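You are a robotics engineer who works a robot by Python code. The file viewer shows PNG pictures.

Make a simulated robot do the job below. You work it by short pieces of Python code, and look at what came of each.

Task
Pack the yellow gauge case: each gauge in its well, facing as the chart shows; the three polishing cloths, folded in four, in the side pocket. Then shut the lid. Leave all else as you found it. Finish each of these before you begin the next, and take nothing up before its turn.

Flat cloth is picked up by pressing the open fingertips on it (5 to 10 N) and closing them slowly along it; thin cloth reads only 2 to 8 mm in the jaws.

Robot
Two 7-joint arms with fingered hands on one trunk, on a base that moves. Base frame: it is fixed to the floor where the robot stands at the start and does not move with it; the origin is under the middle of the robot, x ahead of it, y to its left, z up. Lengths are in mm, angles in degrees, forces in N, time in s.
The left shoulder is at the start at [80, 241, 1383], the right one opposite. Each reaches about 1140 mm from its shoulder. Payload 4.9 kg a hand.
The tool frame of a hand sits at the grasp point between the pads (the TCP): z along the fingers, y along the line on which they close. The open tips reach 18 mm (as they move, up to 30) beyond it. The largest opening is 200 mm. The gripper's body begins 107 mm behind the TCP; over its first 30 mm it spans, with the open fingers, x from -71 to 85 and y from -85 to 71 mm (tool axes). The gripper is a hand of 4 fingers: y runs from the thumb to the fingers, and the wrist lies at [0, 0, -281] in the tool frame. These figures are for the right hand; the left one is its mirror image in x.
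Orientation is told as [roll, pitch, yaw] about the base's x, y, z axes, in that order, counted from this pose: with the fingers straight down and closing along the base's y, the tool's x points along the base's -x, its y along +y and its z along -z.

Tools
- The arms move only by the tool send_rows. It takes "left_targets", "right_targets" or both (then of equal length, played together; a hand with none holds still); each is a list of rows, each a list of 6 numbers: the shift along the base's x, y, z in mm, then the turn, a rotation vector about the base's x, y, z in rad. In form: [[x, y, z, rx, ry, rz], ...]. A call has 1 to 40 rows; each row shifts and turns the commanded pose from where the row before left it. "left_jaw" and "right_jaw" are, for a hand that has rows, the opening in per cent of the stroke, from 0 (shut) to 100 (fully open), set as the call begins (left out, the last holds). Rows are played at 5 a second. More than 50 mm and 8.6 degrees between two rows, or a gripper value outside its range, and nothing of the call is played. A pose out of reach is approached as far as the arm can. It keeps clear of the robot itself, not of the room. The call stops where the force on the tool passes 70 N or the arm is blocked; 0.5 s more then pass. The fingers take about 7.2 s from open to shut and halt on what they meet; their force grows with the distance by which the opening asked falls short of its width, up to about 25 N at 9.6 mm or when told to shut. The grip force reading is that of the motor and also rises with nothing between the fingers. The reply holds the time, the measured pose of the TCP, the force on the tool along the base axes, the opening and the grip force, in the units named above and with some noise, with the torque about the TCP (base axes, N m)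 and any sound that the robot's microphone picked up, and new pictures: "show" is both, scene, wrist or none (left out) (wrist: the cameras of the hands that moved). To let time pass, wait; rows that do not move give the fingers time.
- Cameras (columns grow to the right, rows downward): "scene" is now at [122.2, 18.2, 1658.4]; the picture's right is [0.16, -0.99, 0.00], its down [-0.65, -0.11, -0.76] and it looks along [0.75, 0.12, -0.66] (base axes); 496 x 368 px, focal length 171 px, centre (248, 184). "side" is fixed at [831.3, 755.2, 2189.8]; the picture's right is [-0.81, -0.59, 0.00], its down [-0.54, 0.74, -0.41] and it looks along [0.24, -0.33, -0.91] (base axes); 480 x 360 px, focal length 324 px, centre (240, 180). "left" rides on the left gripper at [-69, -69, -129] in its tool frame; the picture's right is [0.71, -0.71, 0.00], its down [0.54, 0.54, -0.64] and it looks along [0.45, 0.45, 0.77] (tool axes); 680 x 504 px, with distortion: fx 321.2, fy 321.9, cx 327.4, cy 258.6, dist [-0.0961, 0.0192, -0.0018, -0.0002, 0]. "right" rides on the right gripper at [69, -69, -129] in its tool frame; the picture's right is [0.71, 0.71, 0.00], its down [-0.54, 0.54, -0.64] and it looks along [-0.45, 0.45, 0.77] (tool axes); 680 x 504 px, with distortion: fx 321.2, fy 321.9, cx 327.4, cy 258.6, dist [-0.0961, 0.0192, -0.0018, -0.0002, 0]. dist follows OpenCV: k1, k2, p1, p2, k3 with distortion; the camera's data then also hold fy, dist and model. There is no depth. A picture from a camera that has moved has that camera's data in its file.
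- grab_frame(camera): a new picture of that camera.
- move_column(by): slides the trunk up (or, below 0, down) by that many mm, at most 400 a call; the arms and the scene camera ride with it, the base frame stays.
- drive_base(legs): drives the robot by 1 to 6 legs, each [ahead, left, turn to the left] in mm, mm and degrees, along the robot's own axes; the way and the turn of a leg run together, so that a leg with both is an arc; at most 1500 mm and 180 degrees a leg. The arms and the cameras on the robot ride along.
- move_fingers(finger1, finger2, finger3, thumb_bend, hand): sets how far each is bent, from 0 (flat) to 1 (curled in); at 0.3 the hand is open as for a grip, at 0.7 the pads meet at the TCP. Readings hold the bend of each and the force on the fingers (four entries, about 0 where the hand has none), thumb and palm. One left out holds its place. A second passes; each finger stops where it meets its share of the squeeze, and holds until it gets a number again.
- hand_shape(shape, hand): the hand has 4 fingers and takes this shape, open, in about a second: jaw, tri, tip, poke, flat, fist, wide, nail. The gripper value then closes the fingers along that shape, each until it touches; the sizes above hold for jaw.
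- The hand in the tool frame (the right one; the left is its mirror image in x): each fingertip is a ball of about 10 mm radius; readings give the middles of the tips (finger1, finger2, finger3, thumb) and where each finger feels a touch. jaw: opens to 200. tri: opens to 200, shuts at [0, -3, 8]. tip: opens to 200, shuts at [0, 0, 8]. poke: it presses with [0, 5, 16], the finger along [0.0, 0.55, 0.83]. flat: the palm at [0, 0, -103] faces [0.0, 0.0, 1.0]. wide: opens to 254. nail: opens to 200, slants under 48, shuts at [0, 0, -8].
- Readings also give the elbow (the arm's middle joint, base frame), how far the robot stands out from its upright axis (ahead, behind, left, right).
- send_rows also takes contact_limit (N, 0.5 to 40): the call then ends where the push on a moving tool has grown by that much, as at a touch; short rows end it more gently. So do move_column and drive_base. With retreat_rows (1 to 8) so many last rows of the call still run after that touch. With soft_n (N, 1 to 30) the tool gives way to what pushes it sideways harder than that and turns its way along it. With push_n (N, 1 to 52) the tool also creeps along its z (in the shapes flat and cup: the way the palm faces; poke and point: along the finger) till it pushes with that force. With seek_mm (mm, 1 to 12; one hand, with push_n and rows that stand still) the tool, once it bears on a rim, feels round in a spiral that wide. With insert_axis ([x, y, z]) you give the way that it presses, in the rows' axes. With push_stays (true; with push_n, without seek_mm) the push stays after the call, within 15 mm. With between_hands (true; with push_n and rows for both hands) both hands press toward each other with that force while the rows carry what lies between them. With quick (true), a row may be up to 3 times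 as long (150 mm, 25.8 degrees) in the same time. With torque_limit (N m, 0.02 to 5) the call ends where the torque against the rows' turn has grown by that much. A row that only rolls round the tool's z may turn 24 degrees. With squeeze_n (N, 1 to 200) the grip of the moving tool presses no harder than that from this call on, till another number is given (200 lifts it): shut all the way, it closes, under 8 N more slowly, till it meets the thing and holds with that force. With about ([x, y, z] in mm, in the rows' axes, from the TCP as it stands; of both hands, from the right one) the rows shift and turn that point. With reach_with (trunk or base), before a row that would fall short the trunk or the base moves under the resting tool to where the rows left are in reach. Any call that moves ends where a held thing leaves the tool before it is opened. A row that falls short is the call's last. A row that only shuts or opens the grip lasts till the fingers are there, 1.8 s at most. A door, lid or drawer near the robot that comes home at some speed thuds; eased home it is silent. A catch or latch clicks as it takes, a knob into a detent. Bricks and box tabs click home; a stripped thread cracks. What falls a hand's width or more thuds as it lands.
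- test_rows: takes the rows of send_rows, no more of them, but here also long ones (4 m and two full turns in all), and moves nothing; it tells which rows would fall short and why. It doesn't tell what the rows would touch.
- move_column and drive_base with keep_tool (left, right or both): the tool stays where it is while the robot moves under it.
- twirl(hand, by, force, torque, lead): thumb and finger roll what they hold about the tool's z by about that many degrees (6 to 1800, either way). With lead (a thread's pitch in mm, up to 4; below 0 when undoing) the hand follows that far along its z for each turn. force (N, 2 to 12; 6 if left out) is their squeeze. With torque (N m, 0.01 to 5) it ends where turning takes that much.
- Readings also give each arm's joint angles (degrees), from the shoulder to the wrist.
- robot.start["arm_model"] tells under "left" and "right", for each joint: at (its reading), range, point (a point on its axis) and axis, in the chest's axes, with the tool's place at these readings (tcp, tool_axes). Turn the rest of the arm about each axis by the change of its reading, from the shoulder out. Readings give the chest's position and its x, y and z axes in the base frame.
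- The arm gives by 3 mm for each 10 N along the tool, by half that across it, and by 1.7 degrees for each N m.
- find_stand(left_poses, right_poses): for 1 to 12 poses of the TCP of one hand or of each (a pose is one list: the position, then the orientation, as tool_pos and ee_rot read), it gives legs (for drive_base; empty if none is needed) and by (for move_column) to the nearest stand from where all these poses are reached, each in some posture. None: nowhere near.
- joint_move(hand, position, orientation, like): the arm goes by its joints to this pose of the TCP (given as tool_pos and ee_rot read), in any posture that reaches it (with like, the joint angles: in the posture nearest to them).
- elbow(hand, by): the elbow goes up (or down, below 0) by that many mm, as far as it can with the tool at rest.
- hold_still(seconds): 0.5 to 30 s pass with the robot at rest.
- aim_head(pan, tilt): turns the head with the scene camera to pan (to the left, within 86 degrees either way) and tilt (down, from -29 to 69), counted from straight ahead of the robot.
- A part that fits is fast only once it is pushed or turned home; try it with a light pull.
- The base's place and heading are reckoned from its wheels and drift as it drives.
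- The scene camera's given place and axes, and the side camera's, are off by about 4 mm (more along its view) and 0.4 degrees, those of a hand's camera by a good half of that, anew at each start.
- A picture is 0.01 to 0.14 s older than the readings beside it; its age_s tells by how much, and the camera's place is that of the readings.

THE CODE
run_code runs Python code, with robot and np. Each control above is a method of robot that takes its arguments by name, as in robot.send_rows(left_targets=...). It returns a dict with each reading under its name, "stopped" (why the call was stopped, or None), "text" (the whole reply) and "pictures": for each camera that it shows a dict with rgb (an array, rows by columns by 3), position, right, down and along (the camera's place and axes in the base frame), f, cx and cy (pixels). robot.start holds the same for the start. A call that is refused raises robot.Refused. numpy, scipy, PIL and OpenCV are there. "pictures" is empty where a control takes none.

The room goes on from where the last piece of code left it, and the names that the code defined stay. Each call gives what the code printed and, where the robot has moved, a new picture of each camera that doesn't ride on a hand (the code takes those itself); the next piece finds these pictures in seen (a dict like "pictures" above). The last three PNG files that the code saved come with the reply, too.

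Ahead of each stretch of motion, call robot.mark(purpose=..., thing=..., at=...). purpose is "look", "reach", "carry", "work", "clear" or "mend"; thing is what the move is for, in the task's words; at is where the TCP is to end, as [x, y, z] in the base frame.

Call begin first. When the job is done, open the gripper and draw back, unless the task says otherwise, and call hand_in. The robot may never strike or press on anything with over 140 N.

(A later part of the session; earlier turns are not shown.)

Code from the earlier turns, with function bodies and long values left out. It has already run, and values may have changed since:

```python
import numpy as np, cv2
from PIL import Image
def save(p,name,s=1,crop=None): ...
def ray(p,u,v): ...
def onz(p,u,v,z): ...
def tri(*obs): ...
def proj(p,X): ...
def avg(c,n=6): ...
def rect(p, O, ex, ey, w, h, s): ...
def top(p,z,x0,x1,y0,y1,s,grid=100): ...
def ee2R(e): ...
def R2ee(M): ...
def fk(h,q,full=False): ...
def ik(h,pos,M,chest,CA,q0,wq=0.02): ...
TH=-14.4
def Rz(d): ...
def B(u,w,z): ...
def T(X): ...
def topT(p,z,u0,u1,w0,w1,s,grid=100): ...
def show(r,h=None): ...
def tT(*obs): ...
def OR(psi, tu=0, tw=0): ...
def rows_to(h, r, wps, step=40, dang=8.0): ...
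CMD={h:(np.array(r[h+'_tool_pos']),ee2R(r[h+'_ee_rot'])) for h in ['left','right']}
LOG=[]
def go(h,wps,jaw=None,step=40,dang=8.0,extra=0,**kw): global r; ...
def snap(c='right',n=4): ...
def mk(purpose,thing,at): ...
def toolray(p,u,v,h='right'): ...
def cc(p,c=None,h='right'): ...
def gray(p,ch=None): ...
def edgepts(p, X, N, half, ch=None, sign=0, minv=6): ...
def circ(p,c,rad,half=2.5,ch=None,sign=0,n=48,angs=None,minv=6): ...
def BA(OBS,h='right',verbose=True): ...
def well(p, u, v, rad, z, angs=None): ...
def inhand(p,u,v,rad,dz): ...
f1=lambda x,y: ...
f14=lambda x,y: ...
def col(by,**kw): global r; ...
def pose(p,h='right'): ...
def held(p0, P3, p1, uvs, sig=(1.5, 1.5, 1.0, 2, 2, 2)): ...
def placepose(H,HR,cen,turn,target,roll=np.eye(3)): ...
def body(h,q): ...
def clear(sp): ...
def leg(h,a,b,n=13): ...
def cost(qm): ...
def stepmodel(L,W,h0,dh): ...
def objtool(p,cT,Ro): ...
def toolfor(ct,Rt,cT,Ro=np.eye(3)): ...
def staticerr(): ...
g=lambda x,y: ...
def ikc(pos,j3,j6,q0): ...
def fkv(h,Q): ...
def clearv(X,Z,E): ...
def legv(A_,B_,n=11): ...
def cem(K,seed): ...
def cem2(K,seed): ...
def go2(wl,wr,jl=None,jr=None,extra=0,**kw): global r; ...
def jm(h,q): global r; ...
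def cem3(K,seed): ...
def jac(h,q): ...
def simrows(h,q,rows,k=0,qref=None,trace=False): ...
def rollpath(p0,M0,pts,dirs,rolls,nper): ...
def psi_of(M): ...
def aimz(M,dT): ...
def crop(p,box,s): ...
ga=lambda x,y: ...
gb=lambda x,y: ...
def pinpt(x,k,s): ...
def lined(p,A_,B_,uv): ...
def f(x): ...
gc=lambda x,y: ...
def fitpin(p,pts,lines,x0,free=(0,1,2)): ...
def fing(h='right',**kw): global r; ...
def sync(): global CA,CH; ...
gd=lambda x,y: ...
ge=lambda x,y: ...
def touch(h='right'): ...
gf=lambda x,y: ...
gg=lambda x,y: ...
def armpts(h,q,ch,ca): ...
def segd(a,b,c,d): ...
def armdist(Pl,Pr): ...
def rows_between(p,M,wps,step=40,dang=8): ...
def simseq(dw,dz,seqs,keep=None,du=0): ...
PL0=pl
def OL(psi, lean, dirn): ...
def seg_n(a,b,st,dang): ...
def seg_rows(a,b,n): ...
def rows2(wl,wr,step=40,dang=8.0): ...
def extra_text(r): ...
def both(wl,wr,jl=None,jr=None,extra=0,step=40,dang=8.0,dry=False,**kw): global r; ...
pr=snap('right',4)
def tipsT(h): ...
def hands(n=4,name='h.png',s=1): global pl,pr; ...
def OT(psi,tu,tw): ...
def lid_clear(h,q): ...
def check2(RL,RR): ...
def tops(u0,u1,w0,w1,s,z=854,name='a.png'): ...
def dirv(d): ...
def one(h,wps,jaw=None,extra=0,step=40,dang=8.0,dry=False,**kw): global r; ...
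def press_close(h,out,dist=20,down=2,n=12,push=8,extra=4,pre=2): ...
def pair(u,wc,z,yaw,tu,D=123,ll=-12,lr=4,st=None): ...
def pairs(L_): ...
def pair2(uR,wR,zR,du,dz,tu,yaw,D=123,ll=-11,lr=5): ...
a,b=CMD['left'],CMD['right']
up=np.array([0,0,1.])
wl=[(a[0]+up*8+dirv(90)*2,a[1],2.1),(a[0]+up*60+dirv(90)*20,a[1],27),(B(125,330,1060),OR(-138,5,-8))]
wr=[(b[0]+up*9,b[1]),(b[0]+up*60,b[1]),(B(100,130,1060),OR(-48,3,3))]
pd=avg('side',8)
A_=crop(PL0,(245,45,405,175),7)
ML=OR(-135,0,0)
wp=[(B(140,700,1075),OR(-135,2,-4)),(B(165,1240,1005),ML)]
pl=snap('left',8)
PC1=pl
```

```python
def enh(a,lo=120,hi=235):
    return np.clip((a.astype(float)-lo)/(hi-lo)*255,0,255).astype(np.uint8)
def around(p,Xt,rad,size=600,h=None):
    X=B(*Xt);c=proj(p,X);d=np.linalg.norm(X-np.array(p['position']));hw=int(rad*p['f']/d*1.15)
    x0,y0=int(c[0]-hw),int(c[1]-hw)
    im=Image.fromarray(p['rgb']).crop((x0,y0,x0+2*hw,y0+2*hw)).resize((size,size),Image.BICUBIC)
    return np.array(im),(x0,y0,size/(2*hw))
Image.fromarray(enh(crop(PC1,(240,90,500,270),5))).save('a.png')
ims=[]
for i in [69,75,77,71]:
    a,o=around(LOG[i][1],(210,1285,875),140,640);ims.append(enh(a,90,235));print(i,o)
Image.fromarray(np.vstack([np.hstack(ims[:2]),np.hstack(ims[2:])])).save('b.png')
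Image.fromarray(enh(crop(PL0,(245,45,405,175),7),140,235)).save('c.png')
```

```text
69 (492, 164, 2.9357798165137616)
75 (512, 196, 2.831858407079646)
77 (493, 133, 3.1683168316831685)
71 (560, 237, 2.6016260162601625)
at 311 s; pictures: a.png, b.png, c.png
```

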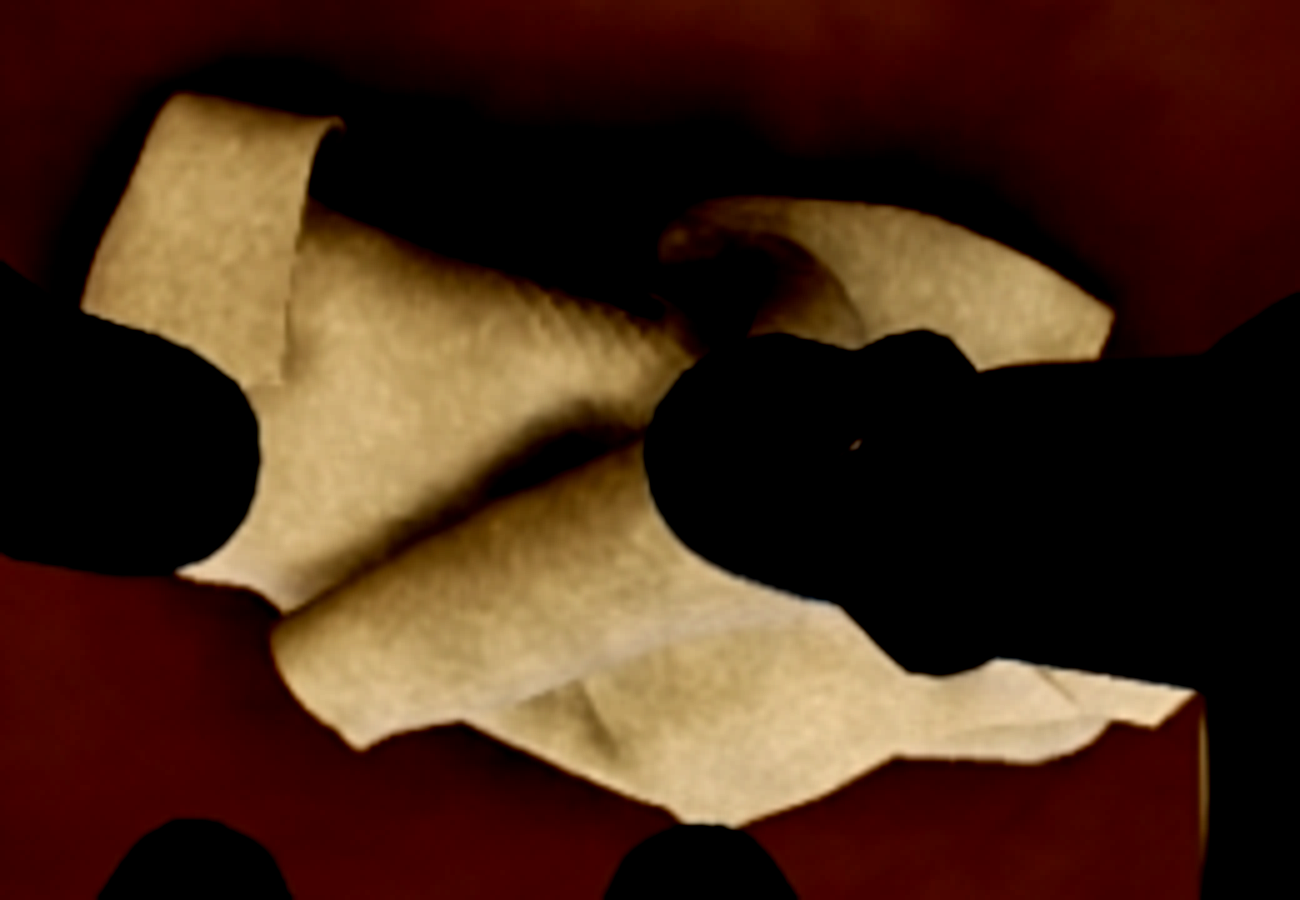

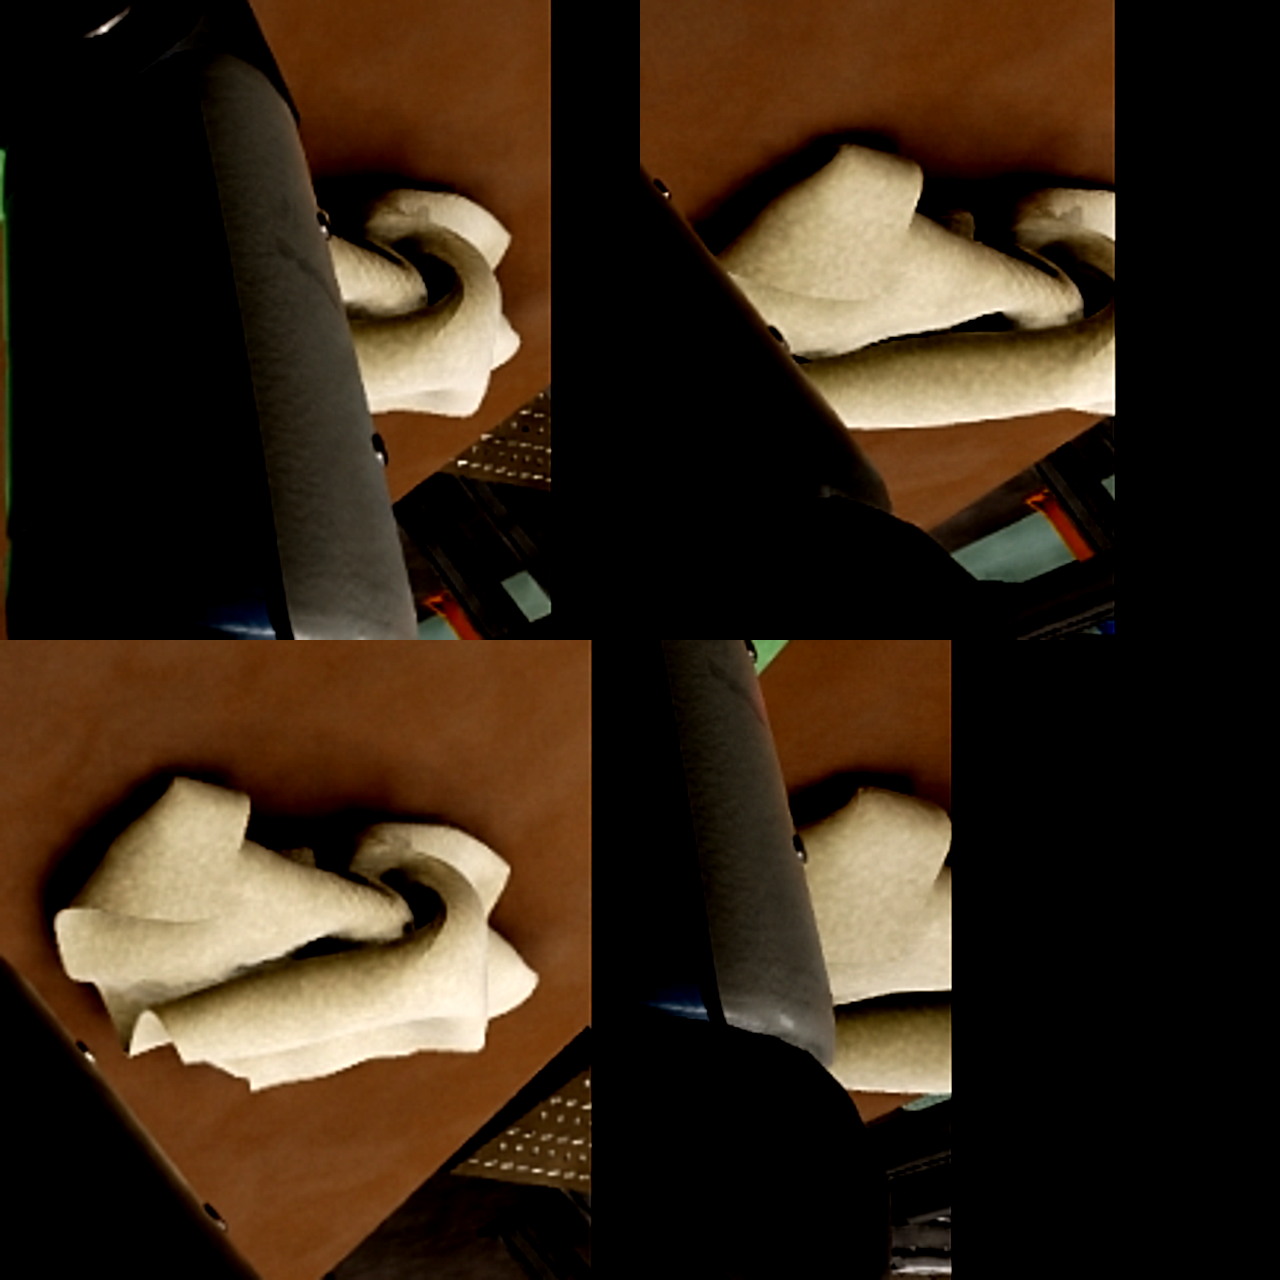

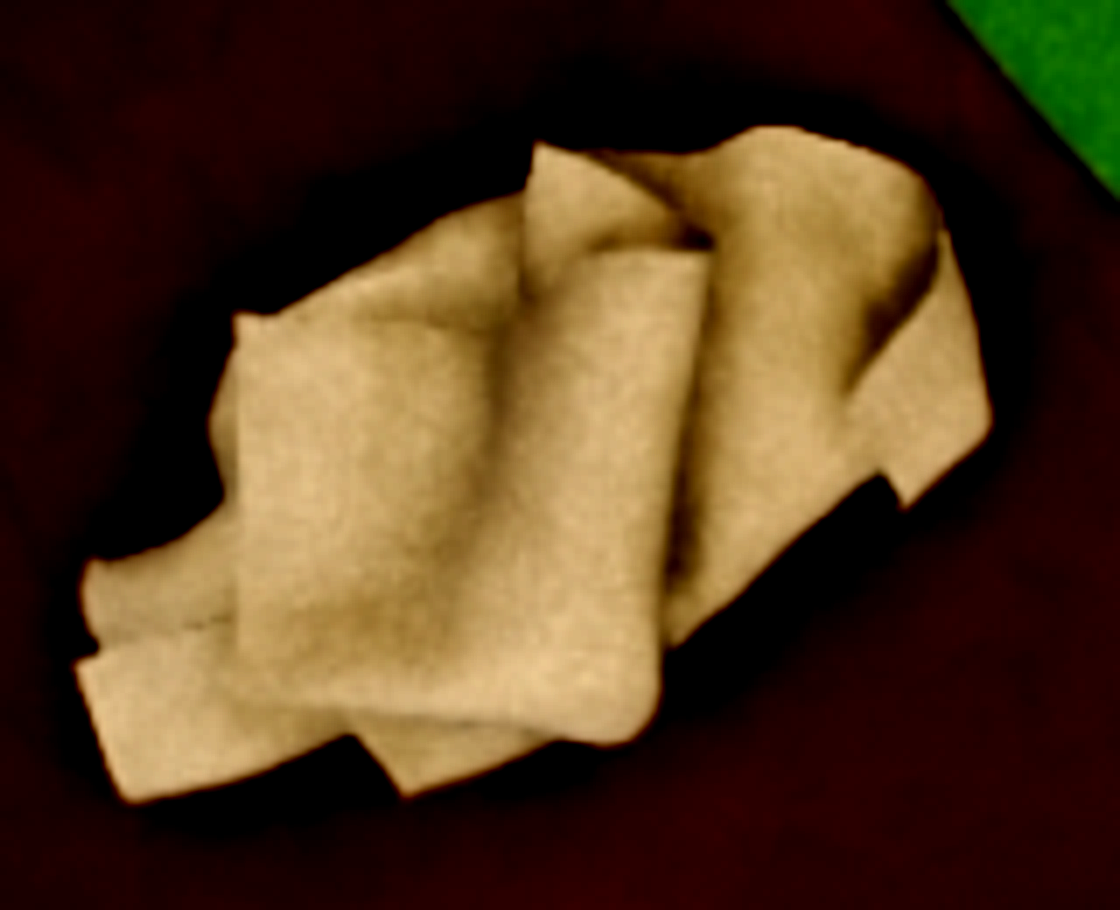

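```python
v77=cc(LOG[77][1]);v75=cc(LOG[75][1])
f0=lambda x,y:(PL0,245+x/7,45+y/7)
f1=lambda x,y:(PC1,240+x/5,90+y/5)
f77=lambda x,y:(v77,493+x/3.168,133+(y-640)/3.168)
print('A',tT(f0(235,313),f77(252,1088)),tT(f0(235,313),f77(485,1048)))
print('B',tT(f0(538,143),f1(360,748)),tT(f0(538,143),f77(130,1055)))
print('C',tT(f0(848,402),f1(282,385)))
print('loop in',tT(f0(905,507),f1(340,122)),'loop out',tT(f0(990,425),f1(178,95)),tT(f0(990,425),f77(178,778)))
print('E',tT(f0(405,797),f1(1113,315)),tT(f0(405,797),f77(510,870)))
print('D',tT(f0(78,662),f1(1157,725)),tT(f0(130,802),f77(538,980)),tT(f0(130,802),f1(1195,692)))
print('tube end',tT(f0(708,255),f1(272,632)))
ims=[]
for p in [PC1,v77]:
    a,o=around(p,(210,1285,875),135,680);ims.append(a[::-1,::-1])
Image.fromarray(np.hstack(ims)).save('a.png')
```

```text
A (array([ 284.2, 1294.8,  876.8]), [0.7, 0.7]) (array([ 253.8, 1314.7,  905.6]), [41.6, 41.6])
B (array([ 260.7, 1223.5,  876.7]), [1.2, 1.2]) (array([ 260.4, 1222.5,  879.1]), [0.5, 0.5])
C (array([ 177.4, 1212. ,  889.7]), [2.7, 2.7])
loop in (array([ 143.1, 1220.6,  863.9]), [3.0, 3.0]) loop out (array([ 141.1, 1193.9,  855.4]), [2.5, 2.5]) (array([ 140.5, 1192.5,  860. ]), [1.5, 1.5])
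E (array([ 176.1, 1359.6,  858.4]), [1.2, 1.2]) (array([ 176.2, 1358.5,  859. ]), [0.5, 0.5])
D (array([ 259.9, 1388. ,  867.3]), [2.0, 2.0]) (array([ 227.6, 1406.7,  866.7]), [0.8, 0.8]) (array([ 233.6, 1387. ,  894.7]), [6.2, 6.2])
tube end (array([ 221.7, 1210.6,  895.3]), [0.4, 0.4])
at 311 s; pictures: a.png
```

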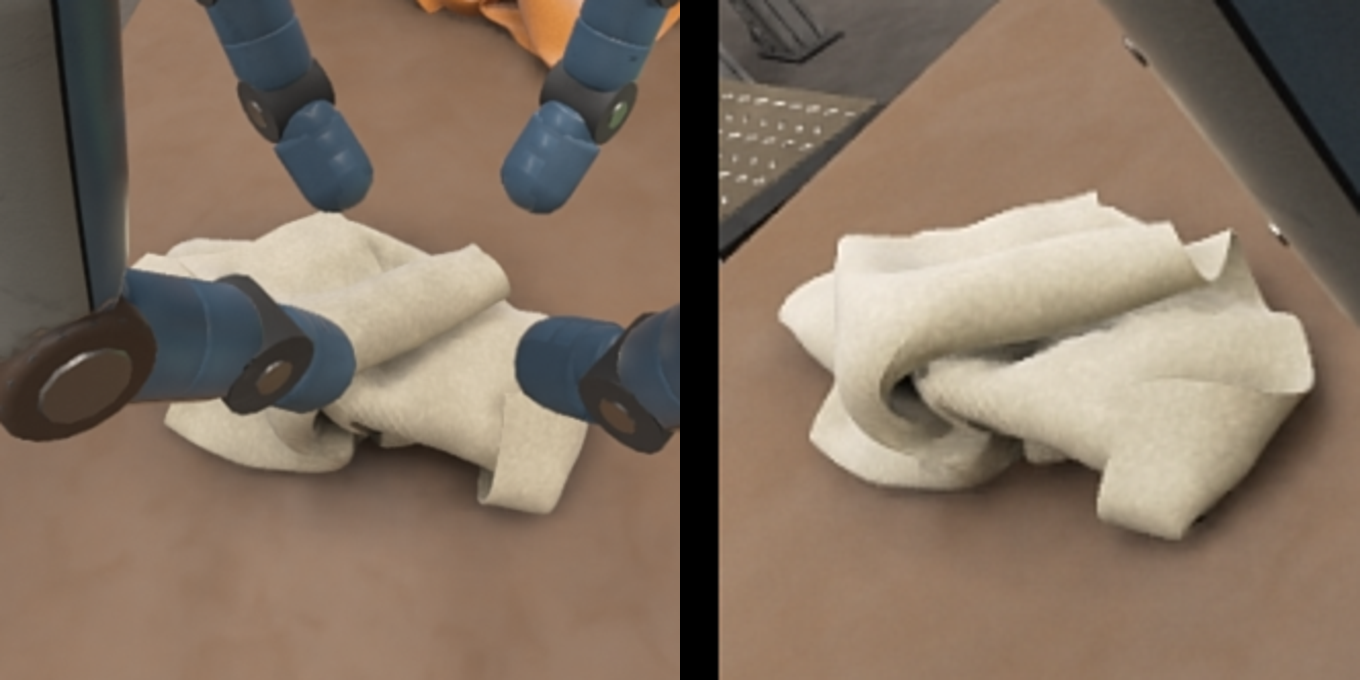

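```python
ML=OR(-135,0,0)
mk('reach','cream polishing cloth',B(119,1203,870))
one('left',[(B(119,1203,925),ML,25),(B(119,1203,874),ML,18)],jaw=38)
pl=snap('left',6);save(pl,'l.png',2)
```

```text
t 312.3 stopped None
left T [ 119.5 1203.1  874.6] rot [0.3, -0.2, -149.1] F [0.4, 0.0, 1.3] open 75.7 grip 0.2 q [87.7, 80.0, -110.4, 100.2, 76.3, -71.8, -28.1]
   ff [0.1, 0.1, 0.0, 0.0, 0.0, 0.1] tips [[-48.0, -0.1, 7.6], [0.8, 48.0, 8.4], [47.8, 0.2, 8.6], [-0.3, -47.4, 7.8]] []
at 312 s; pictures: scene, side, l.png
```

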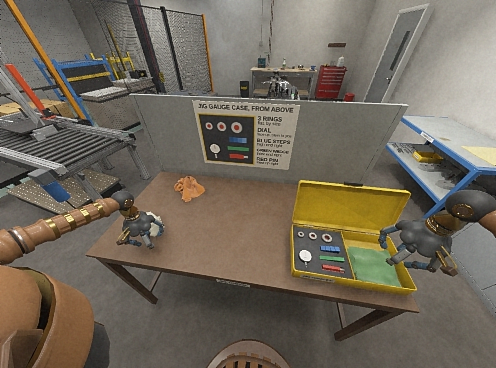

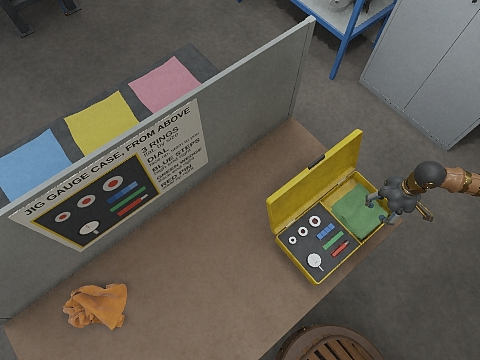

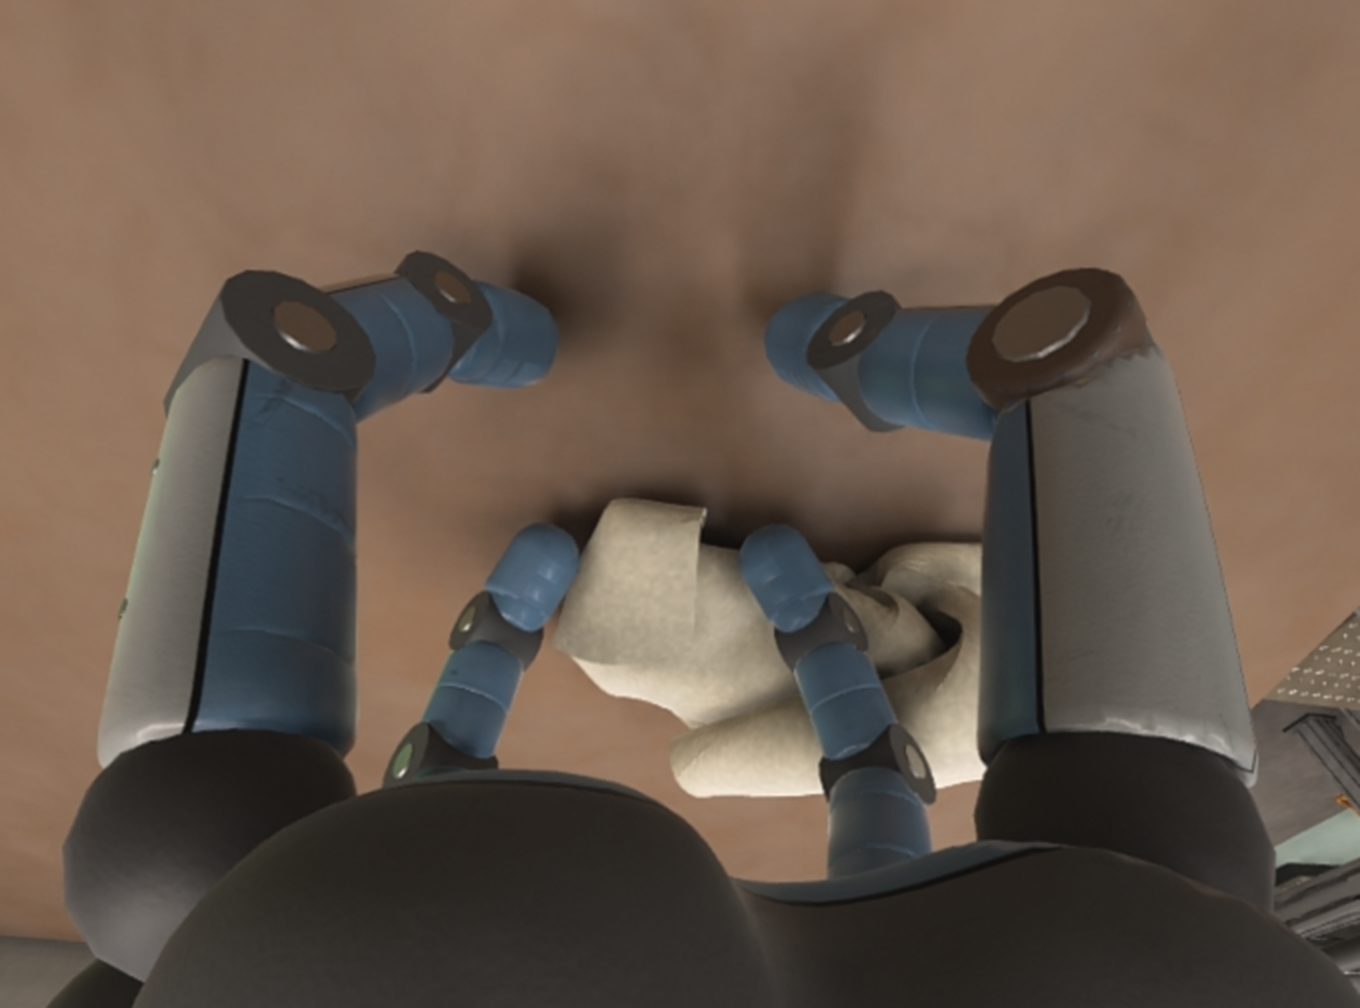

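```python
mk('work','cream polishing cloth',B(147,1203,870))
one('left',[(B(124,1203,870),ML,3.3),(B(147,1203,870),ML,2.6)],jaw=0,extra=4)
pl=snap('left',6);save(pl,'l.png',2)
```

```text
t 315.9 stopped None
left T [ 148.1 1203.2  872.6] rot [0.4, -0.1, -149.1] F [1.5, 0.1, 0.5] open 1.4 grip 24.8 q [84.3, 79.1, -109.0, 96.0, 76.8, -72.2, -29.0]
   ff [0.0, 0.0, 0.1, 0.0, 0.1, 0.0] tips [[-6.6, 0.1, 7.9], [-1.4, 11.7, 8.7], [13.4, -0.5, 8.8], [0.4, -11.6, 8.8]] []
at 316 s; pictures: scene, side, l.png
```

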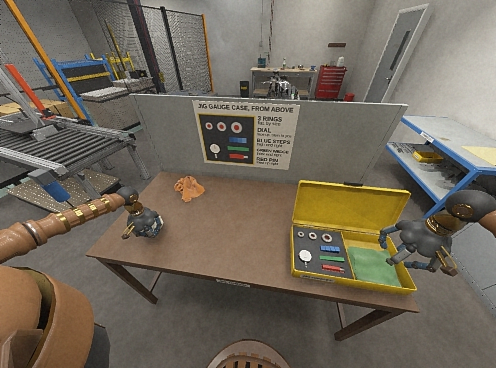

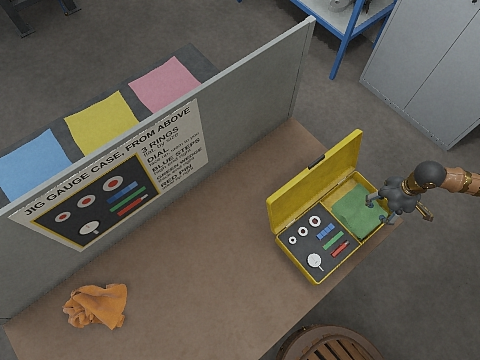

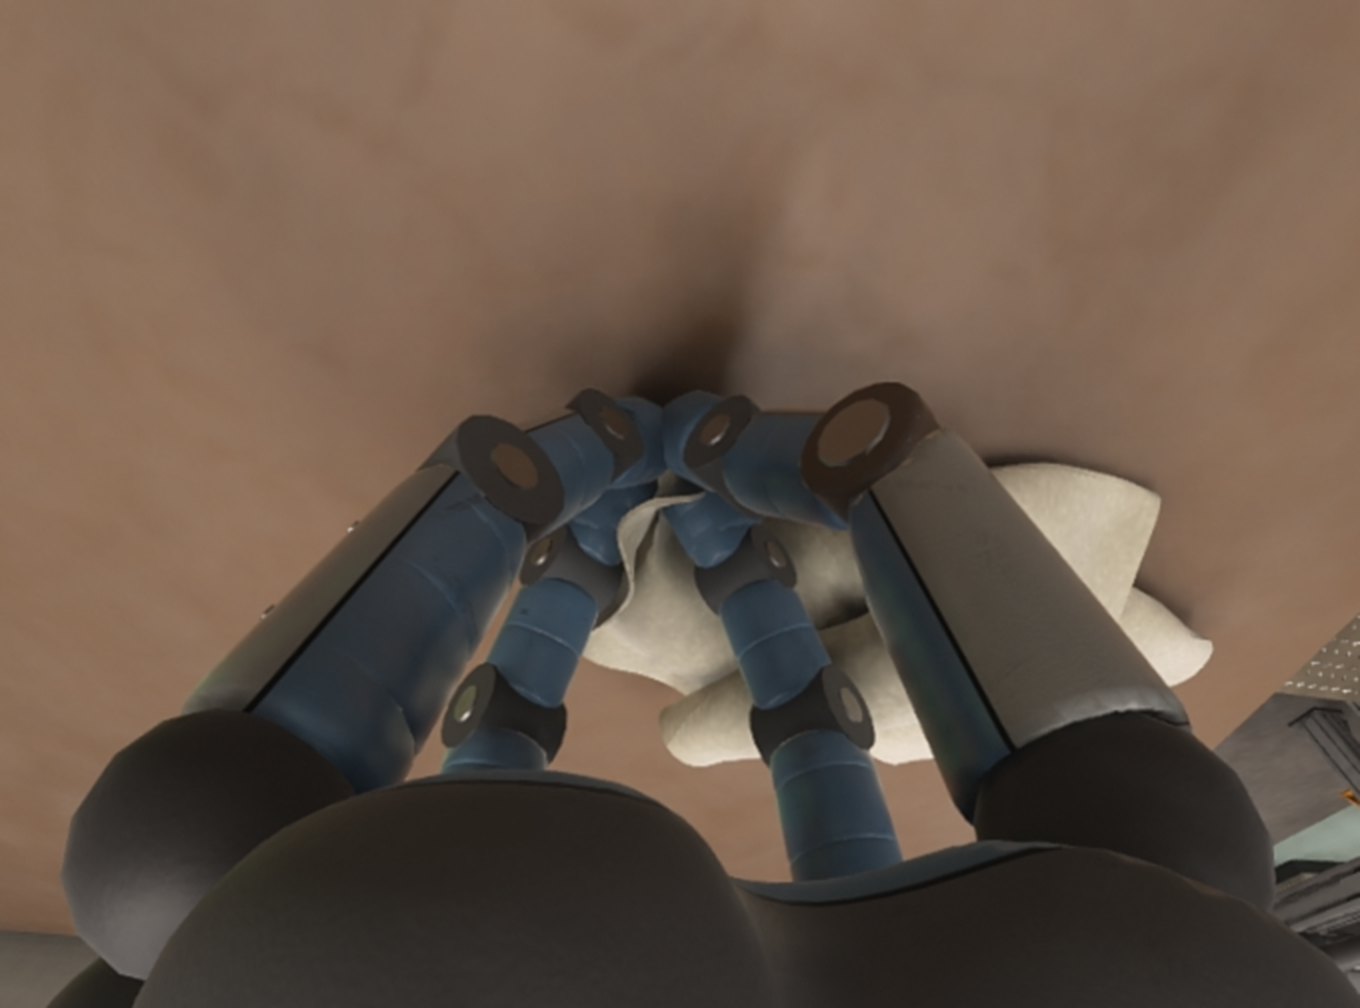

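```python
wp=[(B(150,1203,890),ML,10),(B(170,1200,1000),ML,28),(B(200,1130,1250),OR(-135,4,0)),(B(210,900,1375),OR(-135,8,0))]
one('left',wp,dry=True)
mk('carry','cream polishing cloth',B(210,900,1375))
one('left',wp[:2])
pl=snap('left',4);save(pl,'l.png',1.5)
```

```text
rows 21 min d 482 end L [ 65. 115. -72. 109. 113. -91.   4.] R [ 89.  87. -94. 124.  86. -83.  -7.] J4 range 96.0 109.0 124.0 124.0
lid L [666, 666, 666, 666, 666, 666, 666, 658, 650, 641, 634, 627, 622, 618, 592, 566, 542, 519, 498, 478, 460]
lid R [175, 175, 175, 175, 175, 175, 175, 175, 175, 175, 175, 175, 175, 175, 175, 175, 175, 175, 175, 175, 175]
['every row is in reach']
t 318.0 stopped None
left T [ 171.  1200.3 1001.6] rot [0.3, -0.1, -149.1] F [-0.4, 0.4, -0.6] open 1.8 grip 25.1 q [83.4, 87.8, -100.6, 99.6, 86.2, -79.6, -27.7]
   ff [0.0, 0.0, 0.0, 0.1, 0.1, 0.0] tips [[-6.6, 0.1, 7.9], [-1.4, 11.7, 8.7], [13.4, -0.5, 8.8], [-0.6, -10.6, 7.9]] []
at 318 s; pictures: scene, side, l.png
```

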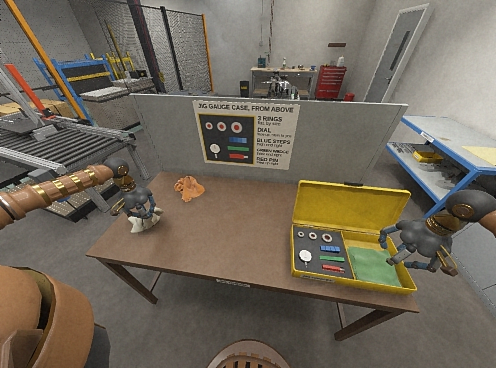

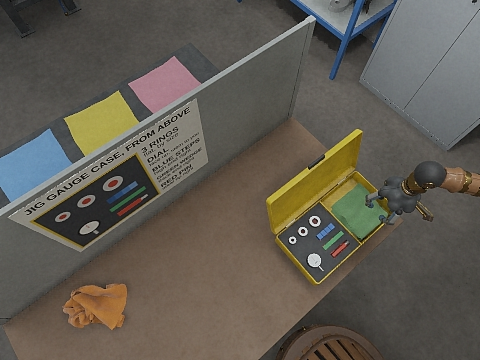

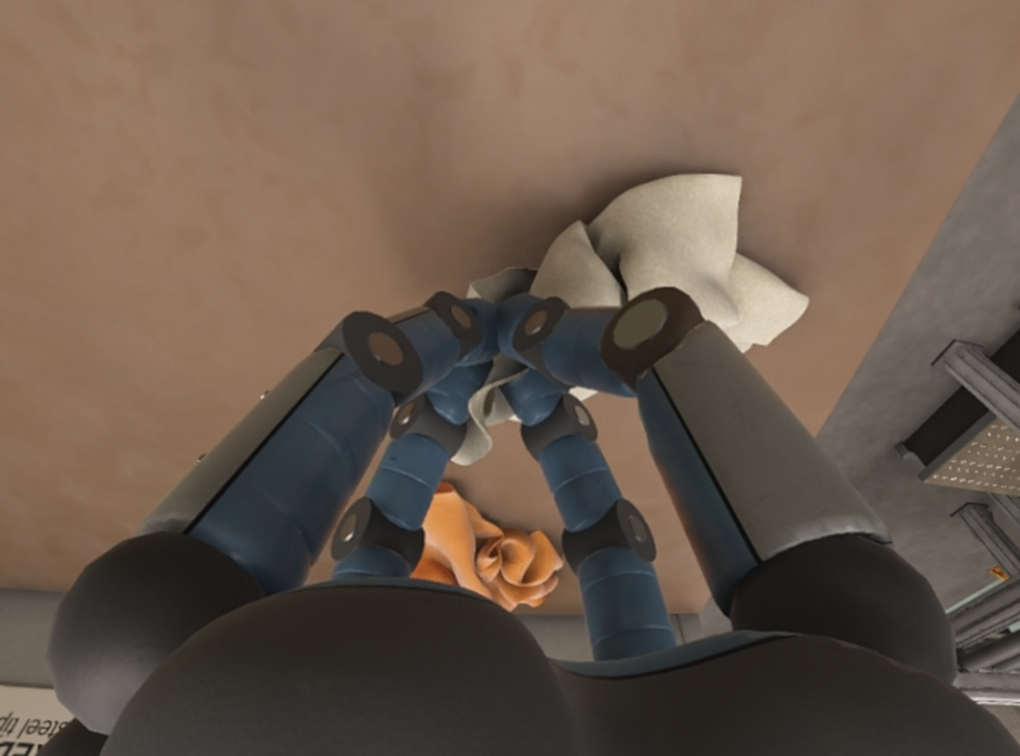

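```python
wl=[(B(195,1160,1250),OR(-135,4,0)),(B(215,980,1370),OR(-135,8,0)),(B(220,760,1370),OR(-135,10,0))]
wr=[(B(98,230,1080),OR(-47,2,2)),(B(98,330,1090),OR(-45,0,5)),(B(98,440,1080),OR(-45,0,8))]
both(wl,wr,step=38,dry=True)
both(wl,wr,step=38,extra=2)
hands(4)
ps=avg('scene',6);Image.fromarray(crop(ps,(130,60,330,290),4)).save('a.png')
```

```text
rows 19 min d 394 end L [ 51. 120. -77. 109. 114. -86.  18.] R [ 57.  86. -92. 132.  87. -84.  31.] J4 range 101.0 110.0 125.0 133.0
lid L [663, 659, 655, 651, 649, 648, 648, 624, 601, 579, 559, 540, 522, 492, 462, 433, 404, 378, 352]
lid R [175, 176, 177, 178, 178, 179, 180, 180, 180, 180, 181, 181, 181, 180, 180, 179, 179, 178, 178]
['every row is in reach']
t 323.3 stopped None
left T [ 220.9  761.4 1371.9] rot [7.4, 6.8, -148.8] F [-0.1, 0.1, -1.1] open 1.6 grip 24.7 q [48.0, 110.8, -70.0, 109.4, 107.3, -96.2, 21.6]
right T [  96.8  439.  1080.2] rot [5.7, 5.6, -59.4] F [0.4, -0.5, 0.6] open 59.8 grip 0.0 q [56.6, 85.9, -91.6, 132.7, 87.5, -83.8, 31.2]
   left ff [0.0, 0.0, 0.0, 0.0, 0.0, 0.0] tips [[-6.6, 0.1, 7.9], [-1.4, 11.7, 8.7], [13.4, -0.5, 8.8], [-0.6, -10.6, 7.9]]
   right ff [0.0, 0.0, 0.0, 0.0, 0.0, 0.1] tips [[40.1, -0.1, 7.9], [0.0, 38.1, 7.9], [-40.1, -0.1, 7.8], [-0.5, -39.9, 7.8]]
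at 329 s; pictures: scene, side, h.png, a.png
```

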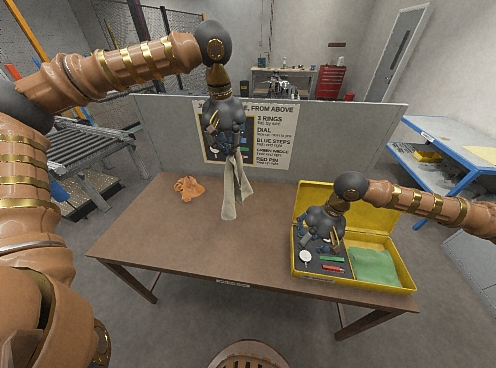

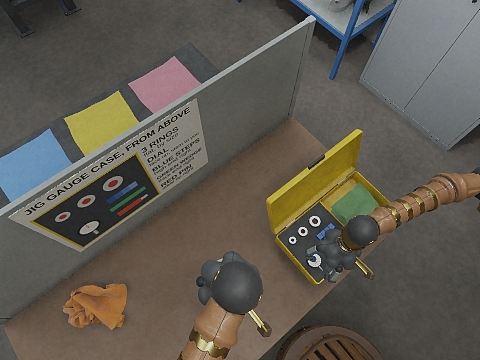

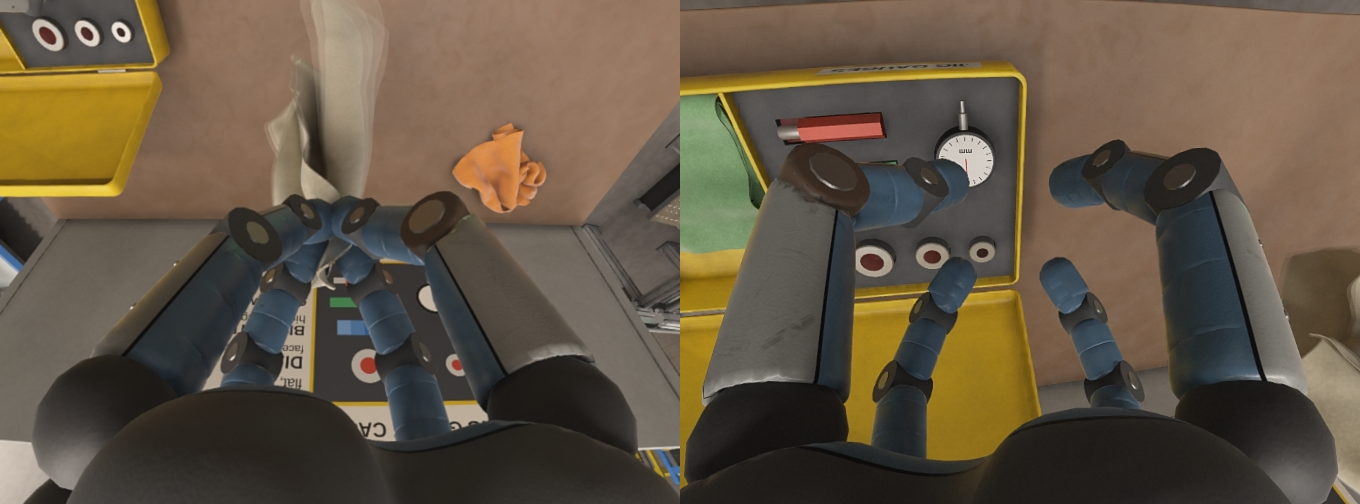

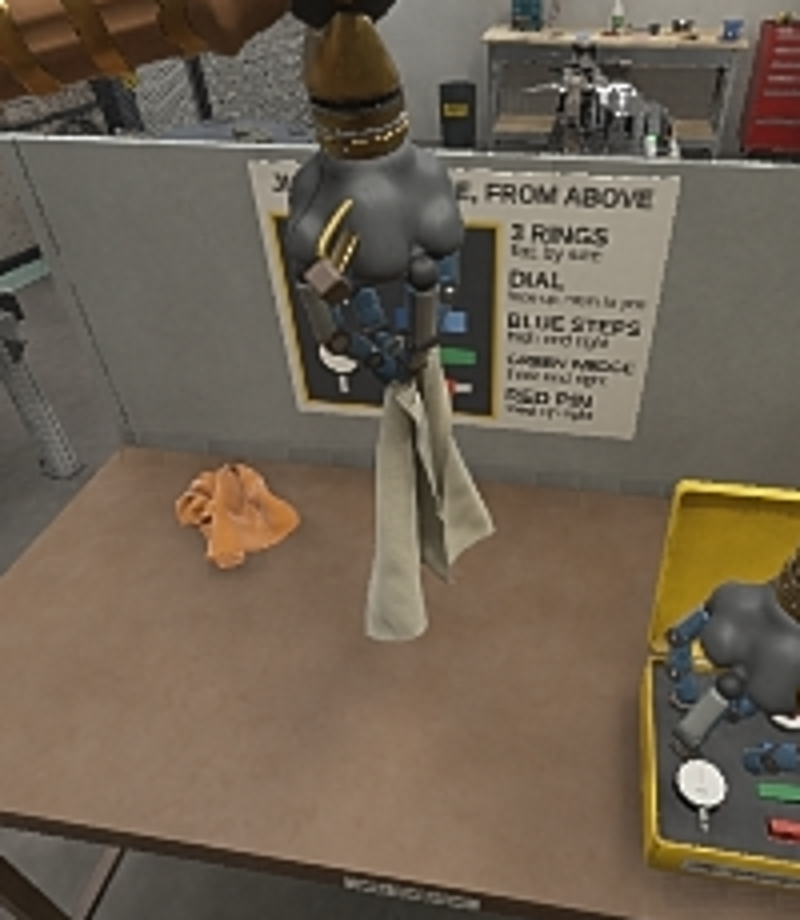

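```python
pl=snap('left',1);pr=snap('right',1);ps=avg('scene',3)
Image.fromarray(np.hstack([crop(pl,(230,0,430,260),4),crop(pr,(540,220,680,480),4)])).save('b.png')
Image.fromarray(crop(ps,(200,130,280,240),9)).save('a.png')
```

```text
at 329 s; pictures: b.png, a.png
```

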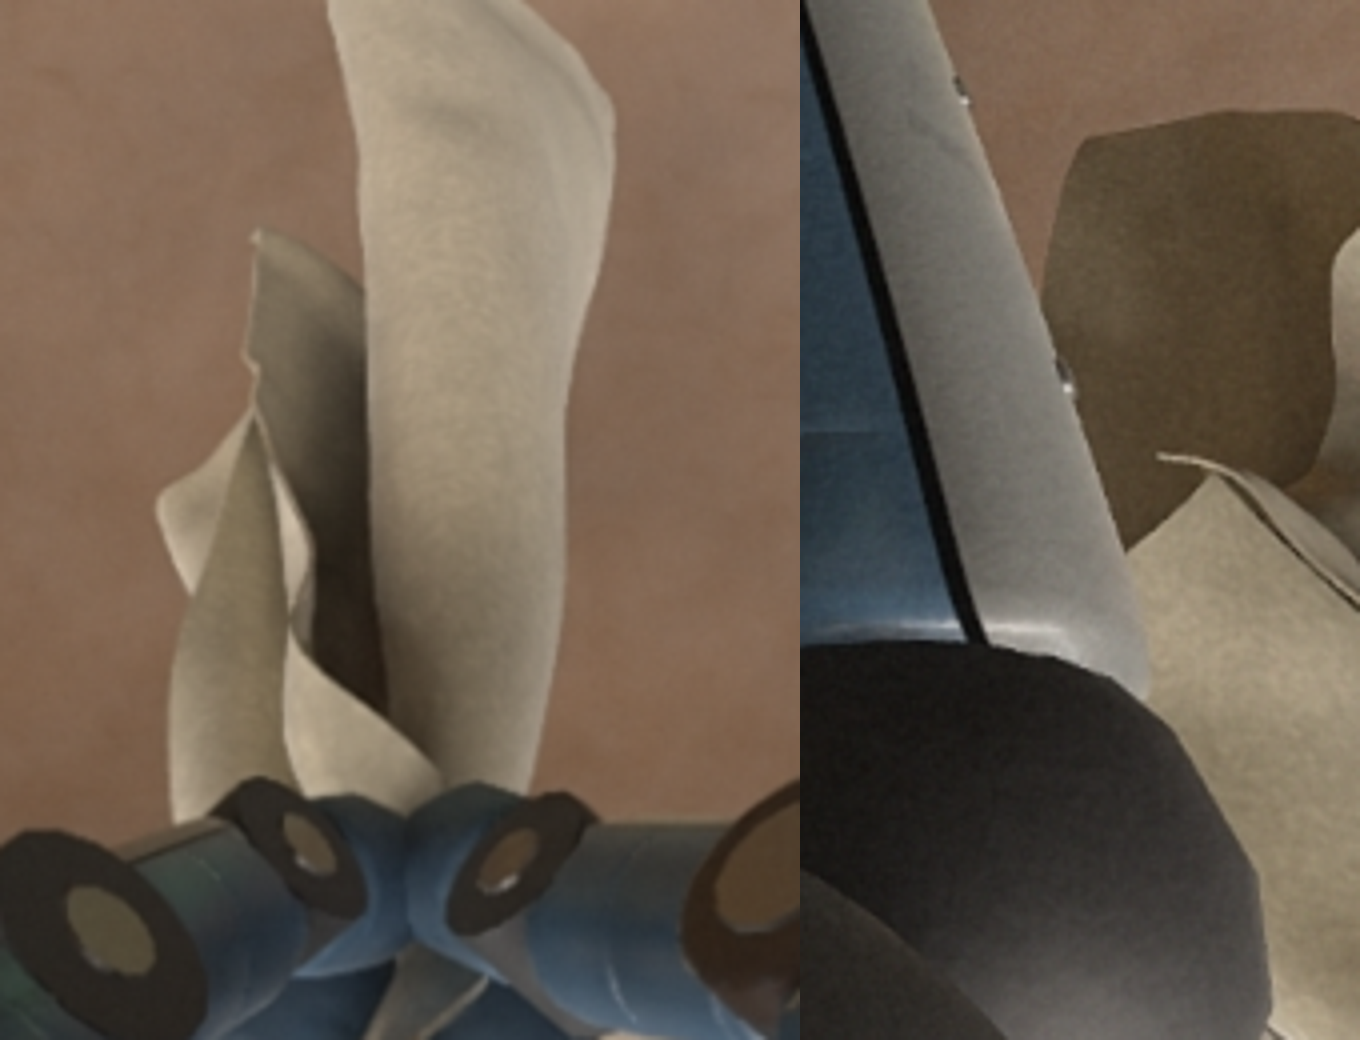

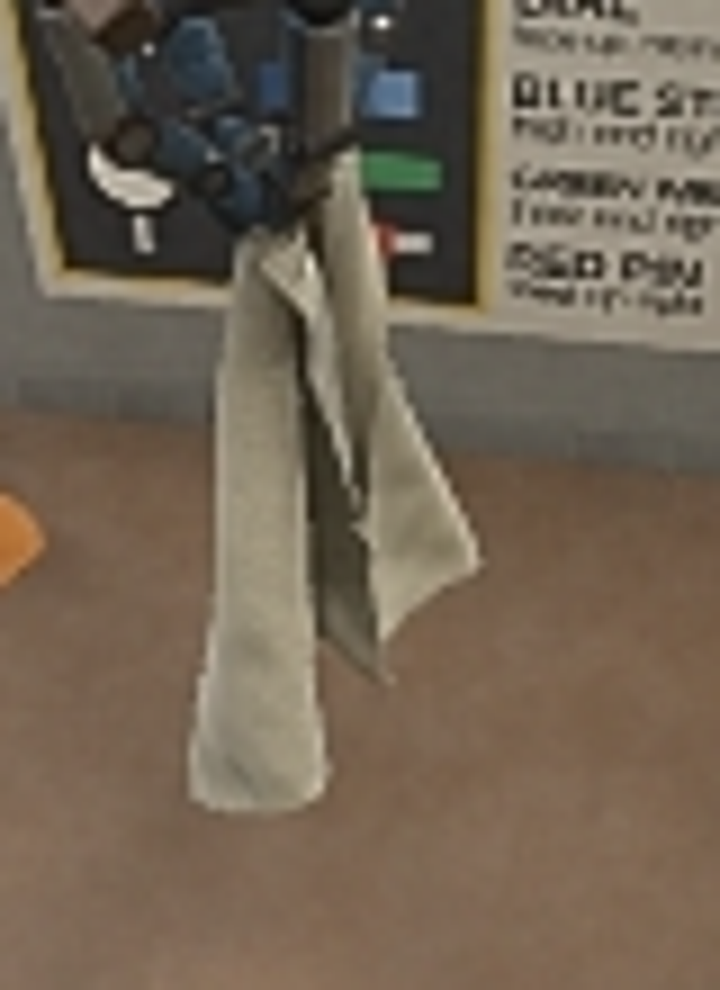

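```python
L_,R_=cc(pl,h='left'),cc(pr)
print('S1',tT((L_,294.5,58),(ps,243.6,206.1)),tT((L_,294.5,58),(R_,540+(1160-800)/4,220+457/4)))
print('S2',tT((L_,269,125),(ps,253.6,192.9)))
print('X',tT((L_,230+253/4,412/4),(R_,540+(1213-800)/4,220+477/4)),tT((L_,230+253/4,412/4),(ps,200+362/9,130+520/9)))
print('tail side',tT((L_,230+612/4,100/4),(ps,200+192/9,130+800/9)))
print('tail',tT((R_,540+(1082-800)/4,220+140/4),(ps,200+200/9,130+808/9)))
save(pr,'r.png',1.5)
for z in [880,900,920,940,960]: print(z,T(onz(R_,540+(1082-800)/4,220+140/4,z)).round(),T(onz(R_,680,220+115/4,z)).round())
```

```text
S1 (array([ 231.8,  720. , 1067.6]), [0.7, 0.7]) (array([ 227.8,  721.4, 1084.8]), [1.8, 1.8])
S2 (array([ 306. ,  683.7, 1087.2]), [0.4, 0.4])
X (array([ 252.5,  728.8, 1097.5]), [20.4, 20.4]) (array([ 234.9,  730. , 1179.2]), [2.5, 2.5])
tail side (array([219.9, 834.1, 965. ]), [1.3, 1.3])
tail (array([237.4, 829.7, 955.5]), [12.3, 12.3])
880 [331. 964. 880.] [ 337. 1133.  880.]
900 [311. 931. 900.] [ 316. 1090.  900.]
920 [290. 898. 920.] [ 296. 1046.  920.]
940 [270. 864. 940.] [ 275. 1003.  940.]
960 [250. 831. 960.] [254. 959. 960.]
at 329 s; pictures: r.png
```

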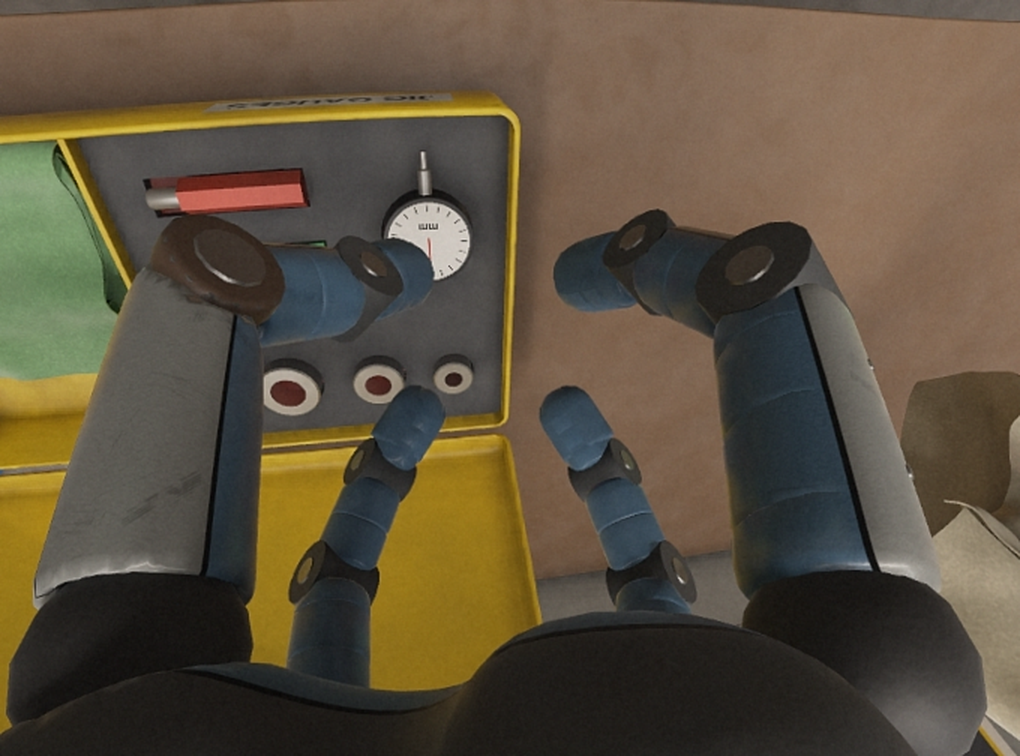

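```python
def curve_match(p1,pt,p2,poly,dmin=80,dmax=900):
    o,d=ray(p1,*pt);ts=np.linspace(dmin,dmax,1641);X=o+ts[:,None]*d;q_=proj(p2,X)
    poly=np.array(poly,float);S_=np.vstack([a+(b-a)*np.linspace(0,1,60)[:,None] for a,b in zip(poly[:-1],poly[1:])])
    e=np.linalg.norm(q_[:,None]-S_[None],axis=2).min(1);i=e.argmin();return T(X[i]).round(0),round(e[i],1)
H9=lambda x,y:(200+x/9,130+y/9);L4=lambda x,y:(230+x/4,y/4)
for pt in [(300,245),(330,262),(362,288)]:
    print('low edge',curve_match(L_,L4(*pt),ps,[H9(392,685),H9(355,665),H9(320,638)]),curve_match(L_,L4(*pt),R_,[(540+(x-800)/4,220+y/4) for x,y in [(1160,457),(1220,470),(1280,490),(1360,560)]]))
for pt in [(250,300),(247,355),(256,410),(290,480),(312,560),(293,630)]:
    print('up edge',curve_match(L_,L4(*pt),ps,[H9(392,685),H9(372,640),H9(368,540),H9(352,490),H9(330,410),H9(305,350),H9(305,310),H9(262,262)]))
print(proj(R_,B(306,684,1087)))
def TOOLM(zdir,camdir,h='right'):
    # tool with fingers along zdir and the camera toward camdir (table axes)
    z=np.array(zdir,float);z/=np.linalg.norm(z);c=np.array(camdir,float);c-=z*(c@z);c/=np.linalg.norm(c);t=np.cross(z,c)
    if h=='right': x=(c+t)/np.sqrt(2);y=np.cross(z,x)
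    else: x=(-c+t)/np.sqrt(2);y=np.cross(z,x)
    return Rz(TH)@np.array([x,y,z]).T
print(np.abs(TOOLM([0,0,-1],[-1,0,0])-OR(-45)).max(),np.abs(TOOLM([0,0,-1],[-1,0,0],'left')-OR(-135)).max())
```

```text
low edge (array([ 232.,  733., 1076.]), np.float64(0.0)) (array([ 224.,  735., 1101.]), np.float64(0.0))
low edge (array([ 237.,  742., 1076.]), np.float64(0.0)) (array([ 230.,  743., 1098.]), np.float64(0.4))
low edge (array([ 245.,  751., 1075.]), np.float64(0.0)) (array([ 239.,  752., 1091.]), np.float64(0.0))
up edge (array([ 219.,  726., 1156.]), np.float64(0.0))
up edge (array([ 220.,  728., 1186.]), np.float64(0.0))
up edge (array([ 213.,  734., 1231.]), np.float64(0.0))
up edge (array([ 228.,  740., 1231.]), np.float64(0.0))
up edge (array([ 212.,  748., 1290.]), np.float64(0.0))
up edge (array([ 212.,  746., 1310.]), np.float64(0.3))
[559.74358978 385.44321009]
1.1102230246251565e-16 2.220446049250313e-16
at 329 s; pictures: none, as the robot has not moved
```

```python
print('S2 low edge',[curve_match(L_,L4(*pt),ps,[H9(482,566),H9(430,598),H9(385,642)]) for pt in [(200,465),(240,422)]])
def zd(az,pitch): 
    a,p=np.radians([az,pitch]);return np.array([np.cos(a)*np.cos(p),np.sin(a)*np.cos(p),-np.sin(p)])
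z_=zd(66,18);MG=TOOLM(z_,[-0.91,0.41,0])
G=np.array([234,737,1093.])
pre=G-z_*78
wp=[(B(*pre),MG)]
one('right',wp,dry=True);one('right',wp+[(B(*(G-z_*8)),MG)],dry=True)
```

```text
S2 low edge [(array([ 298.,  698., 1079.]), np.float64(0.0)), (array([ 286.,  712., 1074.]), np.float64(0.0))]
rows 9 min d 372 end L [ 48. 111. -70. 109. 107. -96.  22.] R [ 60.  46. -93. 127.  59. -41.  37.] J4 range 109.0 109.0 127.0 132.0
lid L [353, 353, 353, 353, 353, 353, 353, 353, 353]
lid R [171, 162, 154, 146, 141, 139, 138, 141, 144]
['every row is in reach']
rows 11 min d 365 end L [ 48. 111. -70. 109. 107. -96.  22.] R [ 50.  43. -90. 120.  53. -40.  39.] J4 range 109.0 109.0 120.0 132.0
lid L [353, 353, 353, 353, 353, 353, 353, 353, 353, 353, 353]
lid R [171, 162, 154, 146, 141, 139, 138, 141, 144, 144, 146]
['every row is in reach']
at 329 s; pictures: scene, side
```

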